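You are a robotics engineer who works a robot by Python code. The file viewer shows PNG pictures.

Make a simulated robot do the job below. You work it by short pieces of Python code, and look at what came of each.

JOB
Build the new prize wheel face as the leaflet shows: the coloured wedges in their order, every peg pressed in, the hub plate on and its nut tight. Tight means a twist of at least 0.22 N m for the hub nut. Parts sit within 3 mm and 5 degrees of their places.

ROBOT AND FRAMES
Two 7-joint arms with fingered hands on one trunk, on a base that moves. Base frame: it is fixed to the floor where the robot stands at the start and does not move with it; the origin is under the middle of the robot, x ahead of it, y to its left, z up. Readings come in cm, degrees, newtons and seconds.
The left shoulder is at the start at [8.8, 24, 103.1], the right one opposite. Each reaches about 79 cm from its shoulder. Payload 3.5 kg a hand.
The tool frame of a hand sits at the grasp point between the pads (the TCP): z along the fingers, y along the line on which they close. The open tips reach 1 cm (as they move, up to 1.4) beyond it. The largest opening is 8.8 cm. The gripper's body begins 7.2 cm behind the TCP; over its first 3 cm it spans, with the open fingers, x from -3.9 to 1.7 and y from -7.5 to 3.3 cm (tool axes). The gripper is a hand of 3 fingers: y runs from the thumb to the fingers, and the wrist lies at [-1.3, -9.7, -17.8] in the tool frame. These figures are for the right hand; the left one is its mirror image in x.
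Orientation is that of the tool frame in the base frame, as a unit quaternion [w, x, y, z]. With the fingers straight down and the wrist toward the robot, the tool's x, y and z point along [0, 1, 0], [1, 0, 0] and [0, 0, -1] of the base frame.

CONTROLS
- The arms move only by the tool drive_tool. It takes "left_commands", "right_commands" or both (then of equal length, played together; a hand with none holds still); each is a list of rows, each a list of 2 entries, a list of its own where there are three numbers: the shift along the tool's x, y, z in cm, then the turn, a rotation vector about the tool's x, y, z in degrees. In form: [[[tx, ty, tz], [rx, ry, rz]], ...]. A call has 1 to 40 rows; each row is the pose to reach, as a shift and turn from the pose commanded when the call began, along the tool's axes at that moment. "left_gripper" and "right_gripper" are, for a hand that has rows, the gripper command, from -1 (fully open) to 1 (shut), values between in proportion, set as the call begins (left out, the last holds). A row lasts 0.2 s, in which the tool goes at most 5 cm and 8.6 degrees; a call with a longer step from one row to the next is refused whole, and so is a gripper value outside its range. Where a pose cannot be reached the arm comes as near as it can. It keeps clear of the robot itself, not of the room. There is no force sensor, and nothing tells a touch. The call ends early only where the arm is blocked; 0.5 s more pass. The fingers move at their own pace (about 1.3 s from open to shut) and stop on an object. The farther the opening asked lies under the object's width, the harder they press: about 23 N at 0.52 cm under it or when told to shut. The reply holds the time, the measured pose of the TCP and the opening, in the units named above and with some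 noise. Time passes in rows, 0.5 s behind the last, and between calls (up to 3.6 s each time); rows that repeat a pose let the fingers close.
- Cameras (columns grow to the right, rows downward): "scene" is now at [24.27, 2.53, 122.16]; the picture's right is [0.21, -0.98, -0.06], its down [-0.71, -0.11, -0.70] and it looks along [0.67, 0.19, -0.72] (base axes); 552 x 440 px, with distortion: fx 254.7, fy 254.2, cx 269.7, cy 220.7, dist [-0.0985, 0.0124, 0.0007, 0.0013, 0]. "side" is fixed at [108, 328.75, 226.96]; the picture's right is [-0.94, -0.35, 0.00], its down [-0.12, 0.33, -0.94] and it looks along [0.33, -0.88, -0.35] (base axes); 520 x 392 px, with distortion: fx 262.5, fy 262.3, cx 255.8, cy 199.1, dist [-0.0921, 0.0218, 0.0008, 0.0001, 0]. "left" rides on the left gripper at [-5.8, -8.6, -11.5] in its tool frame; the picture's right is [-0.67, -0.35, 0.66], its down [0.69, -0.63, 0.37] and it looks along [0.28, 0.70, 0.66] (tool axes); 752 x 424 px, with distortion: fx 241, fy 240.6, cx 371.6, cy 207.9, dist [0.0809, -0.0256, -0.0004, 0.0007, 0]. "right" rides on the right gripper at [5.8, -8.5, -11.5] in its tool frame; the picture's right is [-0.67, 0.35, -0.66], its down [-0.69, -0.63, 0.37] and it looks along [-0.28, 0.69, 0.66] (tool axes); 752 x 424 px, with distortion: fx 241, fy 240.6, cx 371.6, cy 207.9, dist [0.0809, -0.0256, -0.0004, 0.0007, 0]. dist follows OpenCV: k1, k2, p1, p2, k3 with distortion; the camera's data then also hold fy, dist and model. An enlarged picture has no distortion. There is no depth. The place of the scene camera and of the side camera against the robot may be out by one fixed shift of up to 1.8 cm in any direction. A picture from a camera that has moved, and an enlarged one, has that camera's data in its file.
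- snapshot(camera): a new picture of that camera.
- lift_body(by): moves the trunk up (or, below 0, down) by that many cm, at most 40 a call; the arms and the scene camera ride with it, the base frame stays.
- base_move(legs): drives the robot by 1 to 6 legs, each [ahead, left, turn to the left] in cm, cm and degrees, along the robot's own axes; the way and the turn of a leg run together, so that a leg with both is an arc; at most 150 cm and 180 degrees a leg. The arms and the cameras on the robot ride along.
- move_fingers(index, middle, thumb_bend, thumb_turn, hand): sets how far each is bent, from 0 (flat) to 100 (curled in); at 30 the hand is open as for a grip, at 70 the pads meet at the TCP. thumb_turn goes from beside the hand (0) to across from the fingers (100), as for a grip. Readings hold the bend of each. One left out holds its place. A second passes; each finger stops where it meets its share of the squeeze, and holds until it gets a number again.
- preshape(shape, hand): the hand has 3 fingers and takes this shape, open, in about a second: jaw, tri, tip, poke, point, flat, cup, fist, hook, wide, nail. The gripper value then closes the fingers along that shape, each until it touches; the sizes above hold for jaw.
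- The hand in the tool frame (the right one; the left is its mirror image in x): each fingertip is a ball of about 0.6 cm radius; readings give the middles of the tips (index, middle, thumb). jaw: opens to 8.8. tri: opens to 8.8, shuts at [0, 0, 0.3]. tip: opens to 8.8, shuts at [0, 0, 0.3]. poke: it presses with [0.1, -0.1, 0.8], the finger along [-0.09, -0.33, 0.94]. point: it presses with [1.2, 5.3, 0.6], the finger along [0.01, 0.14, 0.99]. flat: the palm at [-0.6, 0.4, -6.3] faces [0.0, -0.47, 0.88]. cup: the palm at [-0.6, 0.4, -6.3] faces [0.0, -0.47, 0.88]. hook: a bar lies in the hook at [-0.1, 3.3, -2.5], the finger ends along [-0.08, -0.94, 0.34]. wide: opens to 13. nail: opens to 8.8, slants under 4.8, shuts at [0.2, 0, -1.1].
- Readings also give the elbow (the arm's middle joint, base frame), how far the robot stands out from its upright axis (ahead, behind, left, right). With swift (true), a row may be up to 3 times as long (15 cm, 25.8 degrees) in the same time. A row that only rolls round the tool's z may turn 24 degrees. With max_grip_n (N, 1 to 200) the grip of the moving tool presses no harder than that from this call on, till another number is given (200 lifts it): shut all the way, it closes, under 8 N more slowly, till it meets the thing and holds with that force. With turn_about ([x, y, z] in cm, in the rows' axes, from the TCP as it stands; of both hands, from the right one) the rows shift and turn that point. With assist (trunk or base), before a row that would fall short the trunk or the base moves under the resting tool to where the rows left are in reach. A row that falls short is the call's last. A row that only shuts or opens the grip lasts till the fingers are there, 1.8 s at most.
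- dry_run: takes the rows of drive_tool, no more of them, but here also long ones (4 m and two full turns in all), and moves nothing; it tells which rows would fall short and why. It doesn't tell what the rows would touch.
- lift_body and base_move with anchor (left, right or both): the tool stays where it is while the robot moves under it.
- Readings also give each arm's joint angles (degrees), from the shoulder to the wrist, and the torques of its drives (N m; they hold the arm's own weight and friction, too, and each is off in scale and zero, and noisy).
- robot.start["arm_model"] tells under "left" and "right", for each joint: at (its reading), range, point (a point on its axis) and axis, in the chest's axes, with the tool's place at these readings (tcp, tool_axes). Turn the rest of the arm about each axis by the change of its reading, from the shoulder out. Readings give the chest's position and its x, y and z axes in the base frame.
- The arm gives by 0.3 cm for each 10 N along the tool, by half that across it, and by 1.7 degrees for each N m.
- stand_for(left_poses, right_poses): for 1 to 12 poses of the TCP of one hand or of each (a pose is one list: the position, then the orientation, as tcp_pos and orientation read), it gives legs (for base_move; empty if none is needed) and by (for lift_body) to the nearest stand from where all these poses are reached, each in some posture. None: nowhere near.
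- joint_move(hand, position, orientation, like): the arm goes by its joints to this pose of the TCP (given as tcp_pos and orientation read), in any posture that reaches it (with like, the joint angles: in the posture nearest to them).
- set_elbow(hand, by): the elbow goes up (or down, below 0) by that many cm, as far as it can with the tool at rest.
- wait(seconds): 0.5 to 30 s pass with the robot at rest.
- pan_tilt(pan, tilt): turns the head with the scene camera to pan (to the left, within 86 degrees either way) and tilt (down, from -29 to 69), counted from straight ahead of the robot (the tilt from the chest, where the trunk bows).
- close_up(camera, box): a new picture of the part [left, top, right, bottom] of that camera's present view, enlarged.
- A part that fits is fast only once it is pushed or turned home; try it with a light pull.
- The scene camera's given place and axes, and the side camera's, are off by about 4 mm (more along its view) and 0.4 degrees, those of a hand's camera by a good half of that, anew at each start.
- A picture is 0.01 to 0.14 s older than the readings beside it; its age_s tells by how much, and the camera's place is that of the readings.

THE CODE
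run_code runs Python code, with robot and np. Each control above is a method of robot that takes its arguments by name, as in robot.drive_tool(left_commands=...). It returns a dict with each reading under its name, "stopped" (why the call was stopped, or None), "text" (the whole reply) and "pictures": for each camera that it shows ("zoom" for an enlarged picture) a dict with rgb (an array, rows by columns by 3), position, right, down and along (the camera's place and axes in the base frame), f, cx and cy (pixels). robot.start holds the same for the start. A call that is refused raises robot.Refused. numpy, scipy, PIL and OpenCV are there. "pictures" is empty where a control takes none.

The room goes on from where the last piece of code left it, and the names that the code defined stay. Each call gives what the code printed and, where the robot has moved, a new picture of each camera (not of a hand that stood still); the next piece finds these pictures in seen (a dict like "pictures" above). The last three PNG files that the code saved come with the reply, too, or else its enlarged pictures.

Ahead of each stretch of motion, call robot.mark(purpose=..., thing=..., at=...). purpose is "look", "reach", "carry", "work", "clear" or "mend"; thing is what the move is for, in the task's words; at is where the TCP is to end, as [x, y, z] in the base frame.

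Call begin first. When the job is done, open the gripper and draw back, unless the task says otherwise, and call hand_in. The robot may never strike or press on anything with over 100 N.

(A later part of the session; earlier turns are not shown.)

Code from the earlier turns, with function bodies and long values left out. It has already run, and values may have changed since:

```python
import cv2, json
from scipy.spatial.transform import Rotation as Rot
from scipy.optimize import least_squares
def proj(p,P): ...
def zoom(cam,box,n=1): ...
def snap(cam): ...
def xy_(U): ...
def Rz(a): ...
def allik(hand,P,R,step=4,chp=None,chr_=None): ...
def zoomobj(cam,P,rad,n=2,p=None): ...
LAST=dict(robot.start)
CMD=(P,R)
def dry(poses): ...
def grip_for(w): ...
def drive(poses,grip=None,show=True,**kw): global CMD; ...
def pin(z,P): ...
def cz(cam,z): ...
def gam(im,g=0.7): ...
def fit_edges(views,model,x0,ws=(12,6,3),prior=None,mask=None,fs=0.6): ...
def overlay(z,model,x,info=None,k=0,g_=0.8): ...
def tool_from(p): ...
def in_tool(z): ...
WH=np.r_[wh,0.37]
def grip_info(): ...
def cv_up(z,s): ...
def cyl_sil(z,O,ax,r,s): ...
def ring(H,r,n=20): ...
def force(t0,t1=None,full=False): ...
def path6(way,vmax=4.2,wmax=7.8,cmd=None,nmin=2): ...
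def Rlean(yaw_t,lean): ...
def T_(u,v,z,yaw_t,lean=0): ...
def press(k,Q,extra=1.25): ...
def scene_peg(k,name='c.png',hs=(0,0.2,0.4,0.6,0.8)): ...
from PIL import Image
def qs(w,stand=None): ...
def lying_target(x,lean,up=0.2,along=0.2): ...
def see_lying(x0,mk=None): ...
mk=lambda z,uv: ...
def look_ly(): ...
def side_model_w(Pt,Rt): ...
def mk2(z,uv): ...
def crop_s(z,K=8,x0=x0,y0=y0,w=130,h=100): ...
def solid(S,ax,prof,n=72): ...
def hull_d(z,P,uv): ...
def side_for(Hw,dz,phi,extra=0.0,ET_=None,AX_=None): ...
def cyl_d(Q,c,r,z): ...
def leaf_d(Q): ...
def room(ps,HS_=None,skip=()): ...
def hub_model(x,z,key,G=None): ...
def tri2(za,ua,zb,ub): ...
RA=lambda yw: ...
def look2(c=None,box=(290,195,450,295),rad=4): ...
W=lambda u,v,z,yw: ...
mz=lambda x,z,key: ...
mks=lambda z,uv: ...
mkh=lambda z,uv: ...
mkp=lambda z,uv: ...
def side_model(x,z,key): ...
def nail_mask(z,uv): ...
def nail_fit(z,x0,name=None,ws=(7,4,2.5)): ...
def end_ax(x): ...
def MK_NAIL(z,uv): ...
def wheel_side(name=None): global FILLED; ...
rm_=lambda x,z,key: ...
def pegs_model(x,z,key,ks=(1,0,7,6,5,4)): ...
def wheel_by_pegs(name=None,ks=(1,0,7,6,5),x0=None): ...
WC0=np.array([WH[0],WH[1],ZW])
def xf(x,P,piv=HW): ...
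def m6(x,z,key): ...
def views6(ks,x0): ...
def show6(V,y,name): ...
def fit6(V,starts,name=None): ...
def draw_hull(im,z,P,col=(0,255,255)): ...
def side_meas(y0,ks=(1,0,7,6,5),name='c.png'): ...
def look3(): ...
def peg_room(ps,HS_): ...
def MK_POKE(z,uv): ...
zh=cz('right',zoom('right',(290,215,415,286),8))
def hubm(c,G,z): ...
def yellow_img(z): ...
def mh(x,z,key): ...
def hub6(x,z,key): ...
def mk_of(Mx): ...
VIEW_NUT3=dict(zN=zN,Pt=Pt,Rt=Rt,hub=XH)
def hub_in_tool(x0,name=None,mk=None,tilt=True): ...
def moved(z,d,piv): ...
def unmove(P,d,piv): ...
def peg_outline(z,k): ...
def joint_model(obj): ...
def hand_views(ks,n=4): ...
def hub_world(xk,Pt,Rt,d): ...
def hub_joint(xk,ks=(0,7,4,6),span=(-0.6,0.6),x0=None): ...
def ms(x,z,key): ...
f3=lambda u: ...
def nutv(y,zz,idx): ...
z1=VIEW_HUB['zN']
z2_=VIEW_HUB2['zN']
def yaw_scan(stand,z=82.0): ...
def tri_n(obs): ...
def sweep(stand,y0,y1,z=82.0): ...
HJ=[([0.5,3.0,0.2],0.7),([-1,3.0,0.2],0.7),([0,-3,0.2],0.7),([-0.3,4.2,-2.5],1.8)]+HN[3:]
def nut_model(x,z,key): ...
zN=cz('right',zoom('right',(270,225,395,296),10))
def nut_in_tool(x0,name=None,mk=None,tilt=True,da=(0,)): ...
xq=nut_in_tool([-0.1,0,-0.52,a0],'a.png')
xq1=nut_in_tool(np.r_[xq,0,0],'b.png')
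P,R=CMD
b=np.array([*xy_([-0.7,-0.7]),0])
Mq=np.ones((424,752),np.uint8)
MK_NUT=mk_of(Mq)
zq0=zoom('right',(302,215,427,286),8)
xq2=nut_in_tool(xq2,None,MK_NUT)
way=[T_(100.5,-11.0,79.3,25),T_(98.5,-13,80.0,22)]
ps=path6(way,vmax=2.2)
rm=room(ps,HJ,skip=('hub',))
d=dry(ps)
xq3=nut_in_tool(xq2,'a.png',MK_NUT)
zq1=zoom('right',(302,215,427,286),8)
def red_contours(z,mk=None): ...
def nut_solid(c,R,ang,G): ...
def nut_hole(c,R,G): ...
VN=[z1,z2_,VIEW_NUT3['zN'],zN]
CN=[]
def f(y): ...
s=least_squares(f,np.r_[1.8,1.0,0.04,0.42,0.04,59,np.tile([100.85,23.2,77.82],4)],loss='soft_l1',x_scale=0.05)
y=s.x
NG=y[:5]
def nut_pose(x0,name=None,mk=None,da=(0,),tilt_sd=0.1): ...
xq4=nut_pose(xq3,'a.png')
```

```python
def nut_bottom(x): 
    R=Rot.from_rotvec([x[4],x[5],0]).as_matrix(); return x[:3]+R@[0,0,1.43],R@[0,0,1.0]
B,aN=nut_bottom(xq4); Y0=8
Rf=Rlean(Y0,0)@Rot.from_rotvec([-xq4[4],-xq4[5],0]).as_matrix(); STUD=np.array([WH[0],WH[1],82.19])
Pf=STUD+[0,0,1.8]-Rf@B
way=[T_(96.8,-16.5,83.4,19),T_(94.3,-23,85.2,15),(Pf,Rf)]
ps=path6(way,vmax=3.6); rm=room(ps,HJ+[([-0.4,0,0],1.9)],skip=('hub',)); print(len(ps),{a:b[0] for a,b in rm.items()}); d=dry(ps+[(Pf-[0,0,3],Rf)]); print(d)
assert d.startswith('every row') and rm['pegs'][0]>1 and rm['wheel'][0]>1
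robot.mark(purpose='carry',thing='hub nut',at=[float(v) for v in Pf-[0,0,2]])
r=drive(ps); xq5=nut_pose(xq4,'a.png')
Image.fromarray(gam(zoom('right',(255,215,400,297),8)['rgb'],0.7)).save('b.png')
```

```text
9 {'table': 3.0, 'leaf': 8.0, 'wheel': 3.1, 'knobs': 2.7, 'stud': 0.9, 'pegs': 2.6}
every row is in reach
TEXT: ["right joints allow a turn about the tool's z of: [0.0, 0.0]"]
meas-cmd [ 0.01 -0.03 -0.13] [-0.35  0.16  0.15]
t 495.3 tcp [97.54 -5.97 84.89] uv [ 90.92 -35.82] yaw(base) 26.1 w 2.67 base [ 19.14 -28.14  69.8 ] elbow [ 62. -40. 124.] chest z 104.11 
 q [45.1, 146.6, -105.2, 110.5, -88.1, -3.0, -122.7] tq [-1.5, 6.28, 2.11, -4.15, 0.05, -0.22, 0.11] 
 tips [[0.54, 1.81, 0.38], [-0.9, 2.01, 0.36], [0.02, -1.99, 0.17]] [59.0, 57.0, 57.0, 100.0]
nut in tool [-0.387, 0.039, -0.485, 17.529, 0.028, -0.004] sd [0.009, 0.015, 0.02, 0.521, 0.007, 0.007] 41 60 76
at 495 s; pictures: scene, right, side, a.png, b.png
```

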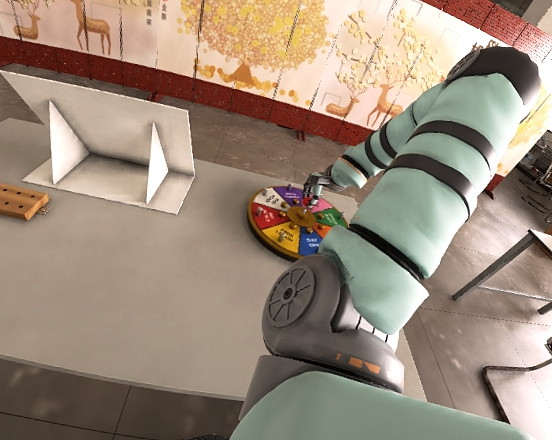

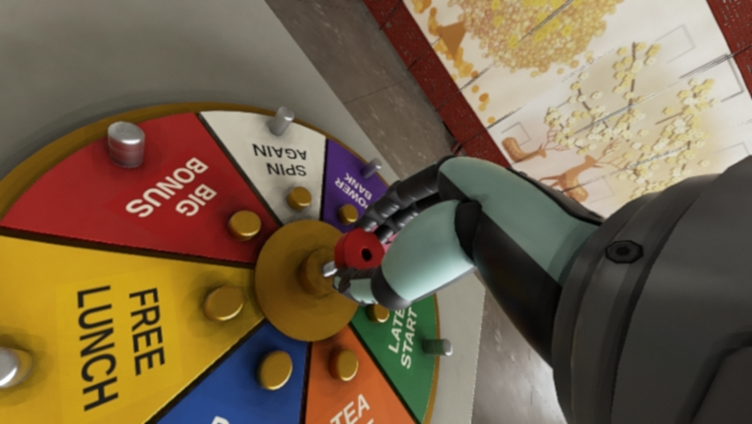

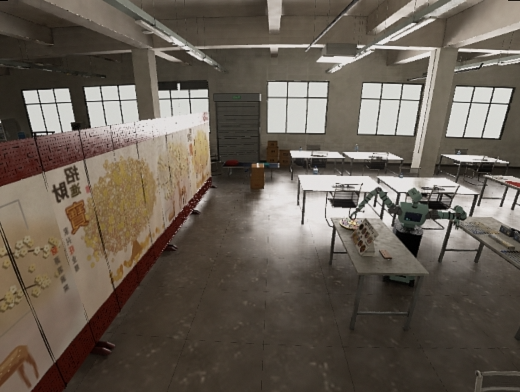

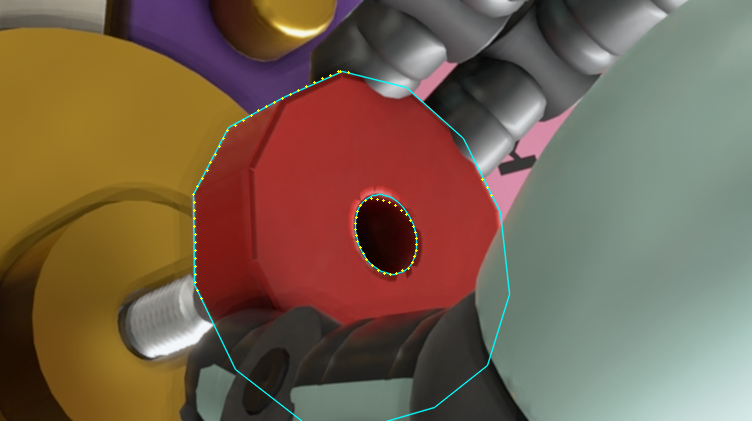

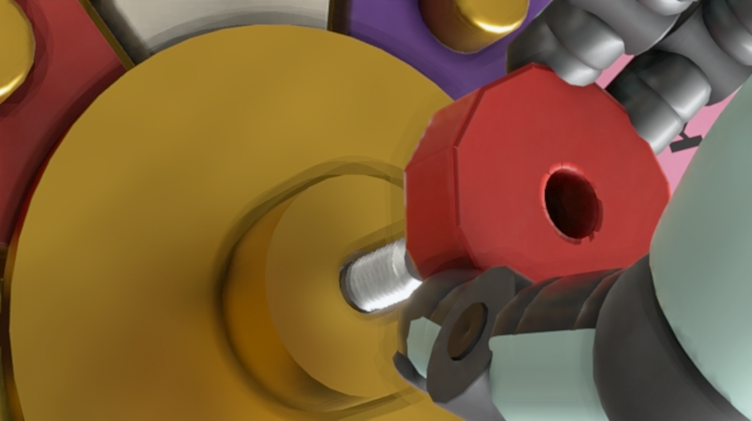

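```python
def stud_in_tool(name=None,x0=None,mkx=None,with_stud=True):
    p=snap('right'); Pt,Rt=tool_from(p); c0=Rt.T@(WC0+[0,0,0.3]-Pt) if x0 is None else np.array(x0[:3])
    u=np.ravel(proj(in_tool(p),c0)); a,b=np.clip(u[0]-125,0,500),np.clip(u[1]-70,0,282)
    zt=in_tool(zoom('right',(a,b,a+250,b+141),8)); Rw=Rt.T; zt['R0']=Rw; res=[]
    def m(x,z,key):
        P,Tn,_=hub6(x,z,key); return P[:88],Tn[:88],None
    for d in [(0,0,0),(.15,0,0),(-.15,0,0),(0,.15,0),(0,-.15,0),(0,0,.15),(0,0,-.15)]:
        x,info=fit_edges([zt],m,np.r_[c0+d,0,0],ws=(8,4,2),mask=mkx or MK_NUT2,prior=lambda y:y[3:]/0.005); res.append((info['inl'],x,info))
    res.sort(key=lambda r:-r[0]); _,x,info=res[0]; up=Rot.from_rotvec([x[3],x[4],0]).as_matrix()@Rw@[0,0,1.0]
    print('hub in tool',x.round(3).tolist(),info['inl'],info['n'],round(info['rms'],2))
    if name: Image.fromarray(overlay(zt,m,x)).save(name)
    return dict(x=x,up=up,Pt=Pt,Rt=Rt,top=x[:3]+up*2.7)
Mq2=Mq.copy(); cv2.fillPoly(Mq2,[np.array([(331,246),(338,233),(358,224),(390,240),(390,275),(331,268)],np.int32)],0); MK_NUT2=mk_of(Mq2)
S=stud_in_tool('a.png'); B,aN=nut_bottom(xq5); print('nut bottom - stud top (if the plate is centred), base axes',S['Rt']@(B-S['top']))
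zt=in_tool(zoom('right',(280,235,405,306),10))
def mst(x,z,key):
    T=S['top']+S['Rt'].T@[x[0],x[1],0]; A=cyl_sil(z,T,S['up'],0.385,-np.linspace(0.35,1.05,10)); return A[0],A[1],None
x,info=fit_edges([zt],mst,[0,0],ws=(7,4,2.5),prior=lambda y:y/0.03); print('stud off the plate middle',x,info['inl'],info['n'])
Image.fromarray(cv2.resize(overlay(zt,mst,x)[100:300,200:420],None,fx=4,fy=4,interpolation=cv2.INTER_CUBIC)).save('b.png')
zs=cz('scene',zoomobj('scene',STUD,4,12)); z4=cv_up(zs,4); c_=pin(z4,STUD+[0,0.2,0.3])[0].astype(int); Image.fromarray(gam(z4['rgb'],0.7)[c_[1]-400:c_[1]+400,c_[0]-450:c_[0]+450]).save('c.png')
def turn_rows(P,R,piv,deg,step=20,dz=0.0,ease=True):
    """turn clockwise (seen from above) by deg about the upright line through piv, sinking by dz"""
    n=int(np.ceil(abs(deg)/step+(1 if ease and abs(deg)>2*step else 0))); w=np.ones(n)
    if ease and n>2: w[0]=w[-1]=0.5
    s=np.cumsum(w)/w.sum(); piv=np.array([piv[0],piv[1],P[2]])
    return [(piv+Rz(-deg*t)@(P-piv)-[0,0,dz*t],Rz(-deg*t)@R) for t in s]
P,R=CMD; P1=P-[0,0,1.9]
for deg in (200,360,500,600):
    d=dry([(P1,R)]+turn_rows(P1,R,STUD,deg,step=18)); print(deg,d[:40],d[d.find('(row'):][:90])
```

```text
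hub in tool [-0.437, 0.03, 5.582, 0.0, -0.001] 58 58 0.22
nut bottom - stud top (if the plate is centred), base axes [-0.07 -0.1   1.94]
stud off the plate middle [-0.2  -0.02] 20 22
200 right hand would fall short: row 5, 6, 7 (row 5: joint 2, 7 at its end (1 is at the shoulder); short by 0.1 cm and 15.0 degrees; an
360 right hand would fall short: row 5, 6, 7 (row 5: joint 2, 7 at its end (1 is at the shoulder); short by 0.2 cm and 20.0 degrees; an
500 right hand would fall short: row 5, 6, 7 (row 5: joint 2, 7 at its end (1 is at the shoulder); short by 0.2 cm and 19.0 degrees; an
600 right hand would fall short: row 5, 6, 7 (row 5: joint 2, 7 at its end (1 is at the shoulder); short by 0.2 cm and 19.0 degrees; an
at 495 s; pictures: scene, side, a.png, b.png, c.png
```

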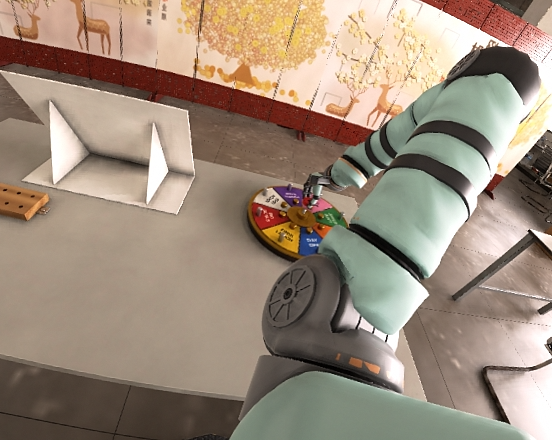

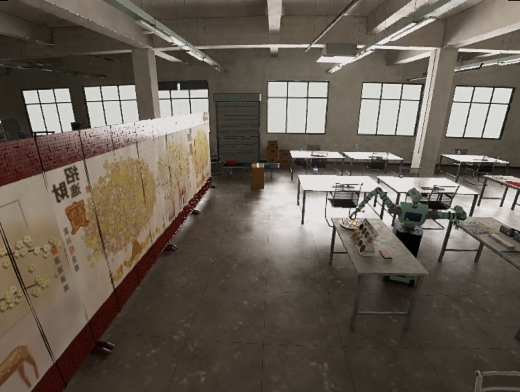

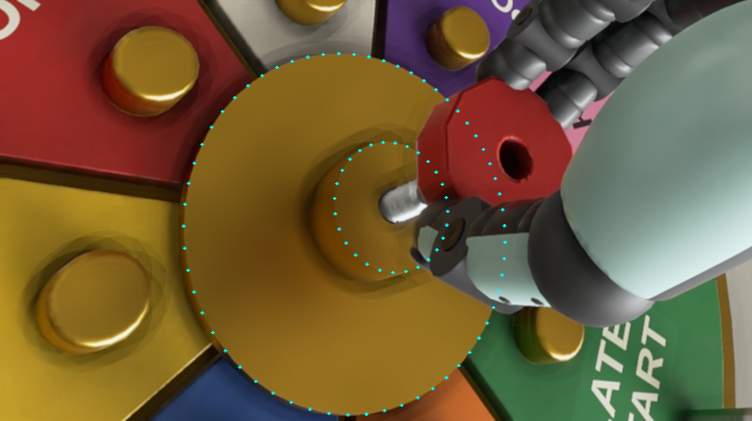

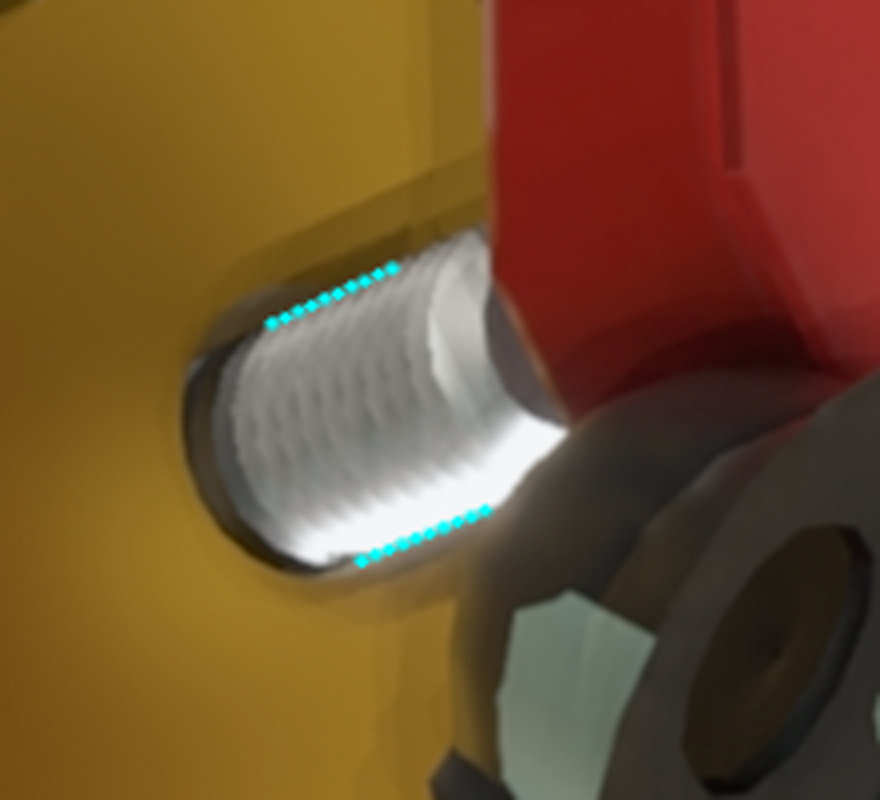

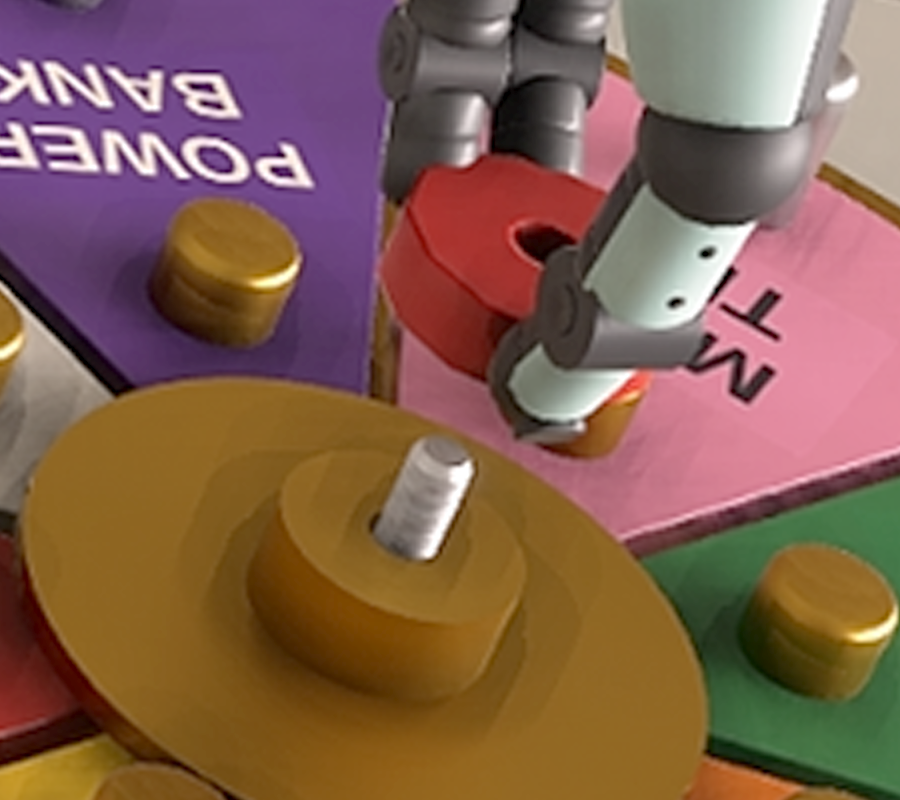

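```python
CH_P=np.array(LAST['chest position']); CH_R=np.array(LAST['chest axes']).T
def at_yaw(yw,z=82.8):
    R=Rlean(yw,0); return np.array([WH[0],WH[1],z])-R@[-0.39,0.04,0],R
for yw in (30,8,-15,-40,-70,-120,-180,-240,-300,-340):
    s=allik('right',*at_yaw(yw),step=12); s=[a for a in s if a[0][2]<0]
    print('yaw',yw)
    for q,el,mg in sorted(s,key=lambda a:(a[0][5]>0,a[0][0])):
        if 25<q[0]<150: print('    ',q.round().astype(int).tolist(),'elbow z',round(el[2]),'m',round(mg))
print(LAST['trunk travel left (down, up)'])
```

```text
yaw 30
     [30, 139, -104, 104, -99, -31, -110] elbow z 123 m 8
     [42, 140, -110, 104, -112, -25, -105] elbow z 123 m 7
     [54, 143, -114, 103, -132, -18, -94] elbow z 122 m 4
     [30, 139, -104, 104, 65, 31, 54] elbow z 123 m 8
     [42, 140, -110, 104, 56, 25, 62] elbow z 123 m 7
     [54, 143, -114, 103, 39, 18, 77] elbow z 122 m 4
     [66, 146, -118, 103, 6, 14, 106] elbow z 120 m 1
yaw 8
     [30, 141, -99, 111, -64, -12, -135] elbow z 124 m 6
     [42, 143, -104, 110, -44, -6, -164] elbow z 123 m 4
     [54, 144, -109, 110, 44, -5, 102] elbow z 122 m 3
     [30, 141, -99, 111, 109, 12, 39] elbow z 124 m 6
     [42, 143, -104, 110, 133, 6, 14] elbow z 123 m 4
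     [54, 144, -109, 110, -139, 5, -80] elbow z 122 m 3
yaw -15
     [30, 142, -92, 113, 50, -17, 134] elbow z 124 m 5
     [42, 142, -98, 113, 60, -22, 122] elbow z 123 m 5
     [54, 143, -103, 113, 66, -29, 113] elbow z 122 m 4
     [66, 145, -108, 113, 70, -36, 108] elbow z 120 m 2
     [30, 142, -92, 113, -139, 17, -54] elbow z 124 m 5
     [42, 142, -98, 113, -131, 22, -70] elbow z 123 m 5
     [54, 143, -103, 113, -129, 29, -81] elbow z 122 m 4
     [66, 145, -108, 113, -129, 36, -91] elbow z 120 m 2
yaw -40
     [30, 139, -84, 111, 88, -39, 132] elbow z 123 m 8
     [42, 139, -91, 111, 87, -46, 131] elbow z 122 m 8
     [54, 139, -97, 111, 86, -52, 131] elbow z 121 m 8
     [66, 140, -103, 111, 85, -59, 130] elbow z 120 m 7
     [78, 142, -109, 111, 85, -66, 129] elbow z 118 m 5
     [90, 144, -114, 110, 84, -74, 128] elbow z 115 m 3
     [30, 139, -84, 111, -112, 39, -68] elbow z 123 m 8
     [42, 139, -91, 111, -117, 46, -72] elbow z 122 m 8
     [54, 139, -97, 111, -121, 52, -77] elbow z 121 m 8
     [66, 140, -103, 111, -126, 59, -81] elbow z 120 m 7
     [78, 142, -109, 111, -132, 66, -87] elbow z 118 m 5
     [90, 144, -114, 110, -138, 74, -93] elbow z 115 m 3
yaw -70
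     [30, 133, -77, 101, 115, -65, 147] elbow z 121 m 14
     [42, 132, -85, 101, 113, -70, 149] elbow z 120 m 15
     [54, 132, -92, 101, 110, -76, 151] elbow z 119 m 15
     [66, 133, -99, 101, 108, -82, 153] elbow z 118 m 14
     [78, 134, -106, 101, 106, -88, 155] elbow z 116 m 13
     [90, 135, -112, 101, 104, -95, 156] elbow z 114 m 12
     [102, 138, -118, 101, 103, -102, 158] elbow z 112 m 9
     [114, 141, -122, 100, 101, -111, 159] elbow z 109 m 6
     [126, 145, -126, 100, 99, -121, 161] elbow z 106 m 2
     [30, 133, -77, 101, -100, 65, -68] elbow z 121 m 14
     [42, 132, -85, 101, -106, 70, -70] elbow z 120 m 15
     [54, 132, -92, 101, -112, 76, -71] elbow z 119 m 15
     [66, 133, -99, 101, -119, 82, -74] elbow z 118 m 14
     [78, 134, -106, 101, -125, 88, -77] elbow z 116 m 13
     [90, 135, -112, 101, -133, 95, -81] elbow z 114 m 12
     [102, 138, -118, 101, -141, 102, -86] elbow z 112 m 9
     [114, 141, -122, 100, -151, 111, -92] elbow z 109 m 6
     [126, 145, -126, 100, -164, 121, -102] elbow z 106 m 0
yaw -120
     [78, 121, -109, 76, 145, -111, -171] elbow z 114 m 1
     [90, 122, -117, 75, 144, -115, -169] elbow z 113 m 3
     [102, 123, -124, 75, 142, -119, -166] elbow z 112 m 6
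     [114, 125, -131, 74, 140, -125, -162] elbow z 111 m 10
     [126, 128, -136, 74, 138, -133, -157] elbow z 109 m 11
     [138, 133, -139, 73, 138, -144, -149] elbow z 106 m 8
     [30, 121, -74, 76, -88, 101, -62] elbow z 116 m 26
     [42, 120, -82, 76, -93, 103, -62] elbow z 115 m 27
     [54, 120, -91, 76, -97, 106, -63] elbow z 115 m 27
     [66, 120, -100, 76, -102, 109, -63] elbow z 114 m 27
     [78, 121, -109, 76, -107, 111, -64] elbow z 114 m 26
     [90, 122, -117, 75, -113, 115, -65] elbow z 113 m 25
     [102, 123, -124, 75, -119, 119, -67] elbow z 112 m 23
     [114, 125, -131, 74, -128, 125, -70] elbow z 111 m 16
     [126, 128, -136, 74, -139, 133, -74] elbow z 109 m 11
     [138, 133, -139, 73, -157, 144, -84] elbow z 106 m 7
yaw -180
     [30, 110, -85, 47, -155, -127, -136] elbow z 110 m 9
     [42, 110, -97, 46, -155, -127, -136] elbow z 110 m 9
     [54, 110, -108, 46, -156, -127, -136] elbow z 110 m 8
     [66, 110, -120, 46, -156, -127, -137] elbow z 110 m 8
     [78, 109, -133, 45, -156, -127, -137] elbow z 110 m 8
     [90, 109, -146, 44, -156, -127, -138] elbow z 110 m 1
     [30, 110, -85, 47, -65, 127, -46] elbow z 110 m 37
     [42, 110, -97, 46, -66, 127, -46] elbow z 110 m 37
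     [54, 110, -108, 46, -66, 127, -47] elbow z 110 m 37
     [66, 110, -120, 46, -67, 127, -47] elbow z 110 m 27
     [78, 109, -133, 45, -67, 127, -47] elbow z 110 m 14
     [90, 109, -146, 44, -66, 127, -48] elbow z 110 m 1
yaw -240
     [30, 116, -107, 57, -120, -107, -113] elbow z 113 m 31
     [42, 117, -116, 57, -124, -107, -112] elbow z 113 m 30
     [54, 117, -125, 56, -127, -106, -111] elbow z 113 m 22
     [66, 118, -132, 56, -132, -105, -109] elbow z 113 m 15
     [78, 120, -139, 55, -138, -105, -107] elbow z 113 m 8
     [90, 123, -144, 54, -145, -104, -104] elbow z 112 m 3
     [102, 126, -145, 53, -156, -105, -99] elbow z 111 m 2
     [30, 116, -107, 57, -8, 107, -1] elbow z 113 m 31
     [42, 117, -116, 57, -11, 107, 0] elbow z 113 m 30
     [54, 117, -125, 56, -15, 106, 2] elbow z 113 m 22
     [66, 118, -132, 56, -18, 105, 4] elbow z 113 m 15
     [78, 120, -139, 55, -24, 105, 7] elbow z 113 m 8
     [90, 123, -144, 54, -31, 104, 11] elbow z 112 m 3
     [102, 126, -145, 53, -42, 105, 15] elbow z 111 m 2
     [114, 131, -143, 52, -56, 107, 20] elbow z 110 m 4
     [126, 137, -138, 52, -75, 113, 24] elbow z 107 m 9
     [138, 142, -131, 51, -97, 122, 25] elbow z 104 m 5
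yaw -300
     [30, 132, -109, 90, -111, -59, -107] elbow z 120 m 15
     [42, 134, -114, 90, -121, -54, -104] elbow z 120 m 13
     [54, 136, -119, 89, -132, -50, -99] elbow z 120 m 11
     [66, 140, -123, 89, -147, -46, -91] elbow z 119 m 7
     [30, 132, -109, 90, 38, 59, 42] elbow z 120 m 15
     [42, 134, -114, 90, 31, 54, 47] elbow z 120 m 13
     [54, 136, -119, 89, 21, 50, 55] elbow z 120 m 11
     [66, 140, -123, 89, 9, 46, 65] elbow z 119 m 7
     [78, 144, -125, 88, -8, 45, 77] elbow z 117 m 3
yaw -340
     [30, 140, -102, 107, -90, -22, -115] elbow z 124 m 7
     [42, 142, -107, 107, -102, -15, -112] elbow z 123 m 5
     [54, 144, -112, 107, -128, -8, -95] elbow z 122 m 3
     [66, 147, -116, 106, 146, -6, -15] elbow z 121 m 0
     [30, 140, -102, 107, 79, 22, 54] elbow z 124 m 7
     [42, 142, -107, 107, 71, 15, 60] elbow z 123 m 5
     [54, 144, -112, 107, 48, 8, 82] elbow z 122 m 3
     [66, 147, -116, 106, -38, 6, 162] elbow z 121 m 0
[-12.6, 32.8]
at 495 s; pictures: none, as the robot has not moved
```

```python
P,R=CMD; nb=P+R@B
def pose_at(yw,dz=0,tx=0,ty=0):
    Rr=Rlean(yw,0)@Rot.from_rotvec([-xq5[4],-xq5[5],0]).as_matrix()@Rot.from_euler('xy',[tx,ty],degrees=True).as_matrix(); return nb+[0,0,dz]-Rr@B,Rr
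tail=lambda: [pose_at(-20,-1.9)]+turn_rows(*pose_at(-20,-1.9),STUD,320,step=20)
for nm,mid in [('plain4',[pose_at(y) for y in (4,0,-4,-8,-12,-16)]),('plain7',[pose_at(y) for y in (1,-6,-13)])]+[('tilt %d %d'%(tx,ty),[pose_at(5,0,tx/2,ty/2),pose_at(0,0,tx,ty),pose_at(-6,0,tx,ty),pose_at(-12,0,tx/2,ty/2)]) for tx,ty in ((5,0),(-5,0),(0,5),(0,-5),(-4,4),(-4,-4),(4,4),(4,-4))]:
    d=dry(mid+[pose_at(-18,-0.8)]+tail()); print(nm,d[:60],d[d.find('(row'):][:70])
Image.fromarray(zh['rgb'][:50,:50]).save('r.png')
```

```text
plain4 right hand would fall short: row 10, 11, 12, 13, 14, 15, 16, (row 10: joint 2, 7 at its end (1 is at the shoulder); short by 0.2 cm
plain7 right hand would fall short: row 7, 8, 9, 10, 11, 12, 13, 14 (row 7: joint 2, 7 at its end (1 is at the shoulder); short by 0.2 cm 
tilt 5 0 every row is in reach h
tilt -5 0 right hand would fall short: row 8, 9, 10, 11, 12, 13, 14, 1 (row 8: joint 2, 7 at its end (1 is at the shoulder); short by 0.2 cm 
tilt 0 5 right hand would fall short: row 8, 9, 10, 11, 12, 13, 14, 1 (row 8: joint 2, 7 at its end (1 is at the shoulder); short by 0.2 cm 
tilt 0 -5 right hand would fall short: row 8, 9, 10, 11, 12, 13, 14, 1 (row 8: joint 2, 7 at its end (1 is at the shoulder); short by 0.2 cm 
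tilt -4 4 right hand would fall short: row 8, 9, 10, 11, 12, 13, 14, 1 (row 8: joint 2, 7 at its end (1 is at the shoulder); short by 0.2 cm 
tilt -4 -4 right hand would fall short: row 8, 9, 10, 11, 12, 13, 14, 1 (row 8: joint 2, 7 at its end (1 is at the shoulder); short by 0.2 cm 
tilt 4 4 every row is in reach h
tilt 4 -4 right hand would fall short: row 8, 9, 10, 11, 12, 13, 14, 1 (row 8: joint 2, 7 at its end (1 is at the shoulder); short by 0.2 cm
at 495 s; pictures: scene, side, r.png
```

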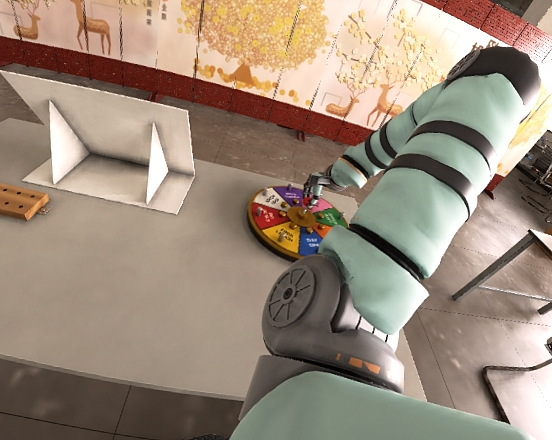

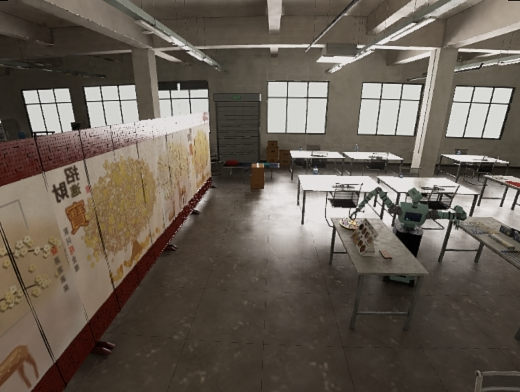

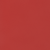

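```python
nb=nb+[0.07,0.1,0]
ps=[pose_at(5,0,3,1),pose_at(0,-0.1,6,2),pose_at(-6,-0.3,6,2),pose_at(-12,-0.6,3,1),pose_at(-17,-0.9,0.5,0),pose_at(-20,-1.0)]
d=dry(ps+tail()); print(d); assert d.startswith('every row')
r=drive(ps); xq6=nut_pose(xq5,'c.png')
S=stud_in_tool('a.png'); B,aN=nut_bottom(xq6); print('nut bottom - stud top (plate middle), base axes',S['Rt']@(B-S['top']),'nut axis',S['Rt']@aN,'plate axis',S['Rt']@S['up'])
zs=cz('scene',zoomobj('scene',STUD,4,12)); z4=cv_up(zs,4); c_=pin(z4,STUD+[0,0.2,0.3])[0].astype(int); Image.fromarray(gam(z4['rgb'],0.7)[c_[1]-400:c_[1]+400,c_[0]-450:c_[0]+450]).save('b.png')
```

```text
every row is in reach
TEXT: ["right joints allow a turn about the tool's z of: [360.0, -200.0]"]
meas-cmd [ 0.05 -0.02  0.12] [-0.11 -0.39 -0.11]
t 496.9 tcp [97.82 -5.8  84.13] uv [ 91.24 -35.74] yaw(base) -2.1 w 2.67 base [ 19.14 -28.13  69.8 ] elbow [ 63. -38. 124.] chest z 104.13 
 q [45.0, 144.1, -97.0, 114.5, -128.4, 29.7, -73.3] tq [-1.56, 6.47, 2.66, -4.16, -0.02, -0.06, 0.09] 
 tips [[0.54, 1.81, 0.38], [-0.9, 2.01, 0.36], [0.02, -1.99, 0.17]] [59.0, 57.0, 57.0, 100.0]
nut in tool [-0.415, 0.006, -0.555, 18.845, 0.035, -0.008] sd [0.008, 0.013, 0.018, 0.45, 0.009, 0.007] 70 60 106
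hub in tool [-0.452, -0.151, 4.672, -0.001, 0.0] 46 47 0.26
nut bottom - stud top (plate middle), base axes [-0.02  0.02  1.1 ] nut axis [-0.   -0.01 -1.  ] plate axis [-0. -0.  1.]
at 497 s; pictures: scene, right, side, c.png, a.png, b.png
```

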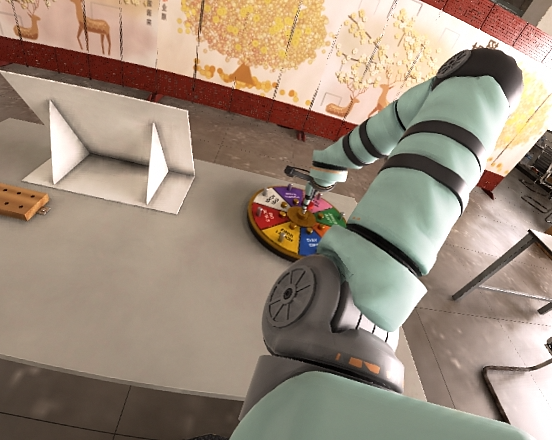

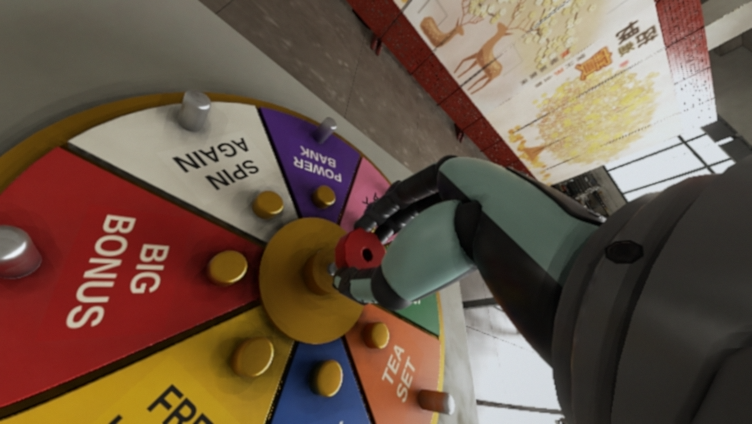

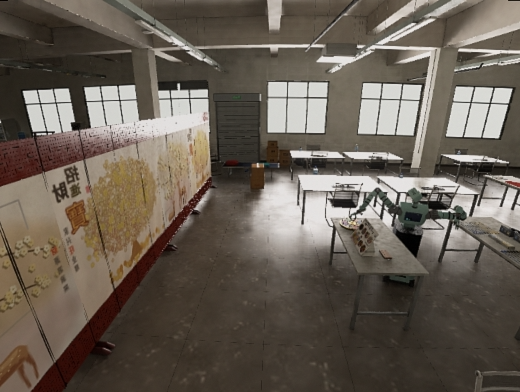

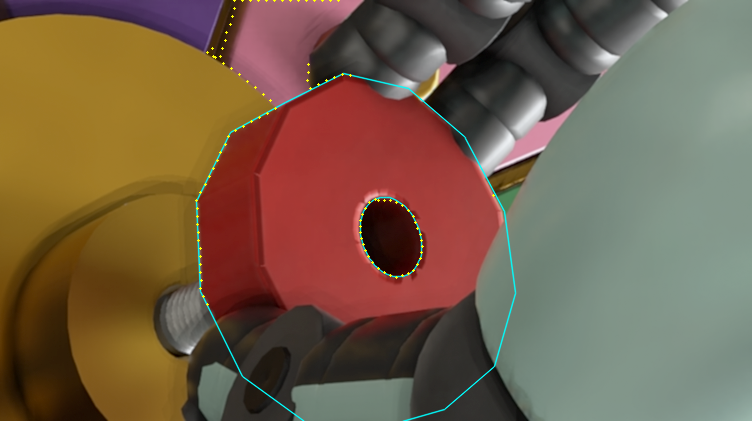

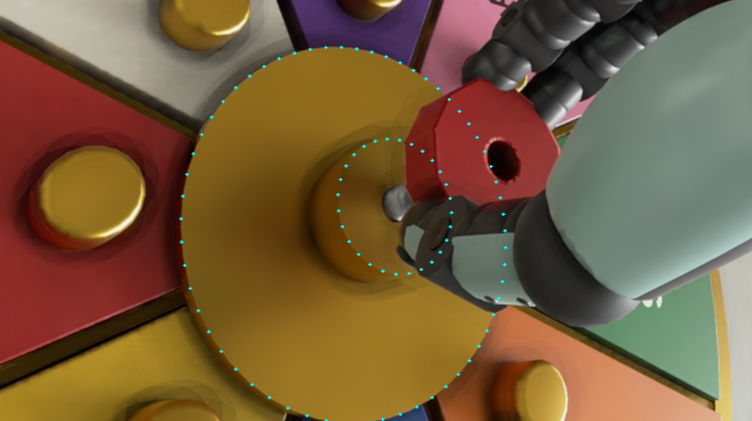

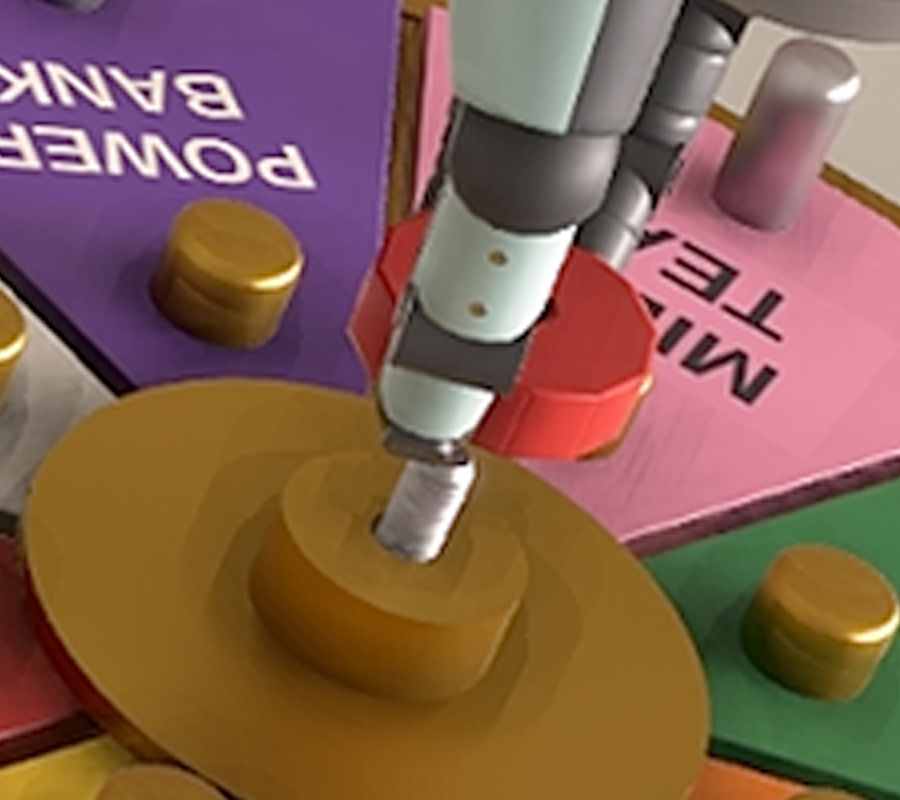

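```python
Pt,Rt=S['Pt'],S['Rt']; o=np.array([c_[0]-450,c_[1]-400]); F_=np.diag([1.,-1,-1])
cN=Pt+Rt@xq6[:3]; RN=Rt@Rot.from_rotvec([xq6[4],xq6[5],0]).as_matrix()@F_; cH=Pt+Rt@S['x'][:3]; UP=np.array([0,0,1.0])
def mH(x,z,key):
    P,Tn,_=hub6(cH+x,z,key); a=np.r_[0:14,46:60,60:88]; return P[a],Tn[a],None
r_=np.array(z4['right']); dn_=np.array(z4['down'])
m2=lambda y,z,key: mH(y[0]*r_+y[1]*dn_,z,key)
y,info=fit_edges([zs],m2,[-0.3,-0.3],ws=(9,5,3,2)); dS=y[0]*r_+y[1]*dn_; print('scene shift',y,info['inl'],info['n'])
npts=np.array([(349,330),(365,365),(378,268),(390,232),(500,456),(560,459),(610,440),(640,395),(657,345),(645,300),(610,268)],float)+o
spts=np.array([(381,540),(392,505),(403,475),(438,555),(455,520),(470,488)],float)+o
s=least_squares(lambda y:hull_d(z4,nut_solid(cN+dS+y[0]*r_+y[1]*dn_,RN,xq6[3],NG),npts),[0,0]); print('nut off in scene (right,down)',s.x,np.round(s.fun,1)); yn=s.x
s=least_squares(lambda y:hull_d(z4,solid(cH+dS+y[0]*r_,UP,[(0.9,0.39),(2.6,0.39)]),spts),[0.0]); print('stud off in scene (right)',s.x,np.round(s.fun,1)); ys=s.x
im=gam(z4['rgb'],0.7).copy(); draw_hull(im,z4,nut_solid(cN+dS,RN,xq6[3],NG)); draw_hull(im,z4,solid(cH+dS,UP,[(1.31,0.39),(2.6,0.39),(2.7,0.3)])); draw_hull(im,z4,ring(cH+dS+1.31*UP,1.6,60)[0]); draw_hull(im,z4,ring(cH+dS,4.53,90)[0])
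Image.fromarray(im[o[1]:o[1]+800,o[0]:o[0]+900]).save('b.png'); print('right',r_,'down',dn_)
```

```text
scene shift [-0.36 -0.11] 12 20
nut off in scene (right,down) [0.28 0.48] [-1.  -0.3 -6.1 -2.8  0.  -1.4 -3.7 -2.1 -3.  -0.2 -4.5]
stud off in scene (right) [0.48] [ 9.9 -2.2  0.4  6.7  1.9  1.8]
right [ 0.31 -0.92  0.26] down [-0.57 -0.4  -0.72]
at 497 s; pictures: b.png
```

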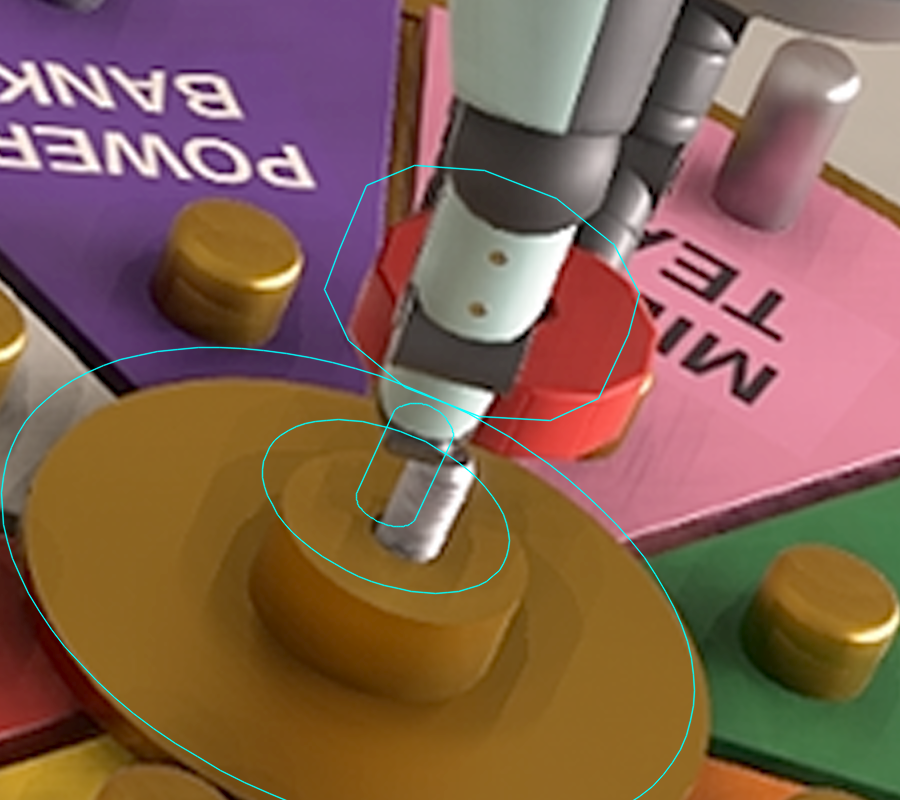

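```python
y,info=fit_edges([zs],m2,[-0.12,0.28],ws=(5,3,2)); dS=y[0]*r_+y[1]*dn_; print('scene shift',y,info['inl'],info['n'])
s=least_squares(lambda y:hull_d(z4,nut_solid(cN+dS+y[0]*r_+y[1]*dn_,RN,xq6[3],NG),npts),[0,0]); print('nut off in scene (right,down)',s.x,np.round(s.fun,1)); yn=s.x
im=gam(z4['rgb'],0.7).copy(); draw_hull(im,z4,nut_solid(cN+dS,RN,xq6[3],NG)); draw_hull(im,z4,solid(cH+dS,UP,[(1.31,0.39),(2.6,0.39),(2.7,0.3)])); draw_hull(im,z4,ring(cH+dS+1.31*UP,1.6,60)[0]); draw_hull(im,z4,ring(cH+dS,4.53,90)[0])
Image.fromarray(cv2.resize(im[o[1]+170:o[1]+720,o[0]+200:o[0]+720],None,fx=2,fy=2,interpolation=cv2.INTER_CUBIC)).save('b.png')
```

```text
scene shift [-0.13  0.29] 49 52
nut off in scene (right,down) [0.06 0.09] [-1.  -0.3 -6.1 -2.8  0.  -1.4 -3.7 -2.1 -3.  -0.2 -4.5]
at 497 s; pictures: b.png
```

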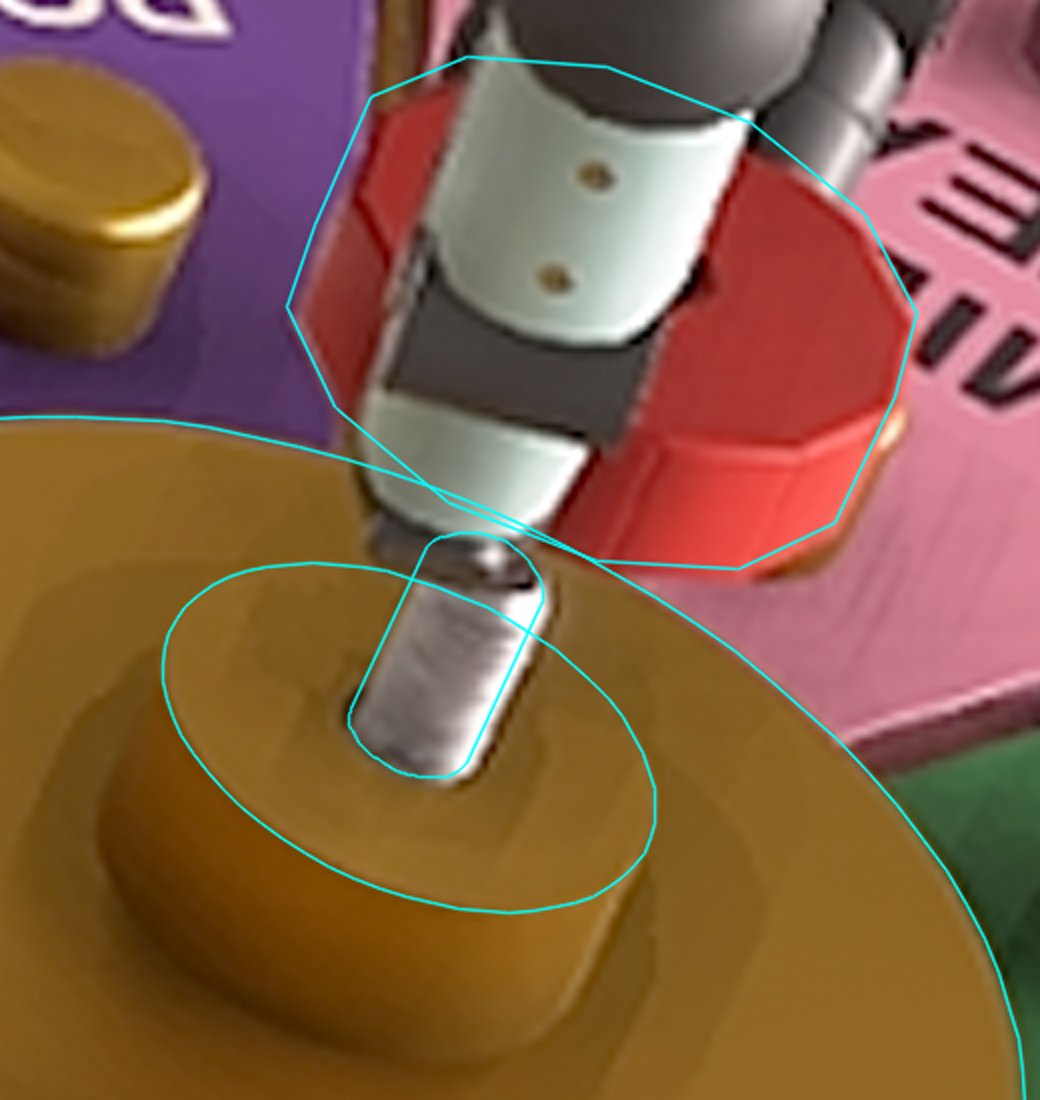

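```python
P,R=CMD; T0=LAST['right_joint torques']; e=np.array([-0.025,0.012,0])
r=drive([(P+e-[0,0,d],R) for d in (0.4,0.8,1.05,1.3)],show=False); grip_info(); print('force',force(T0,full=True))
def scene_nut(name='b.png',n=12):
    zs=cz('scene',zoomobj('scene',STUD,4,n)); z4=cv_up(zs,4); c_=pin(z4,STUD+[0,0.2,0.3])[0].astype(int)
    Image.fromarray(cv2.resize(gam(z4['rgb'],0.7)[c_[1]-260:c_[1]+300,c_[0]-300:c_[0]+300],None,fx=1.5,fy=1.5,interpolation=cv2.INTER_CUBIC)).save(name); return zs
def nut_state(x0,da=(0,)):
    x=nut_pose(x0,'c.png',da=da); S=stud_in_tool('a.png'); B,aN=nut_bottom(x); d=S['Rt']@(B-S['top'])
    print('nut bottom - stud top',d.round(3).tolist(),'nut axis',(S['Rt']@aN).round(3).tolist(),'gap to boss',round(d[2]+1.39,3)); return x,S,d
xq7,S,d=nut_state(xq6); zs=scene_nut()
```

```text
TEXT: ["right joints allow a turn about the tool's z of: [360.0, -200.0]"]
z 82.72 cmd 82.71 w 2.66 [[0.54, 1.81, 0.38], [-0.9, 2.01, 0.36], [0.02, -1.99, 0.17]] [59.0, 57.0, 57.0, 100.0]
force (array([ 3.3 , -0.44,  0.6 ,  0.  ,  0.84,  0.14]), array([ 0.6 ,  0.05, -0.29, -0.  ,  0.01,  0.03, -0.06]))
nut in tool [-0.389, -0.044, -0.62, 19.712, 0.034, -0.022] sd [0.009, 0.015, 0.02, 0.532, 0.007, 0.007] 141 61 177
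hub in tool [-0.478, -0.036, 3.351, -0.0, -0.0] 43 43 0.19
nut bottom - stud top [-0.143, 0.062, -0.162] nut axis [0.0, -0.022, -1.0] gap to boss 1.228
at 498 s; pictures: scene, right, side, c.png, a.png, b.png
```

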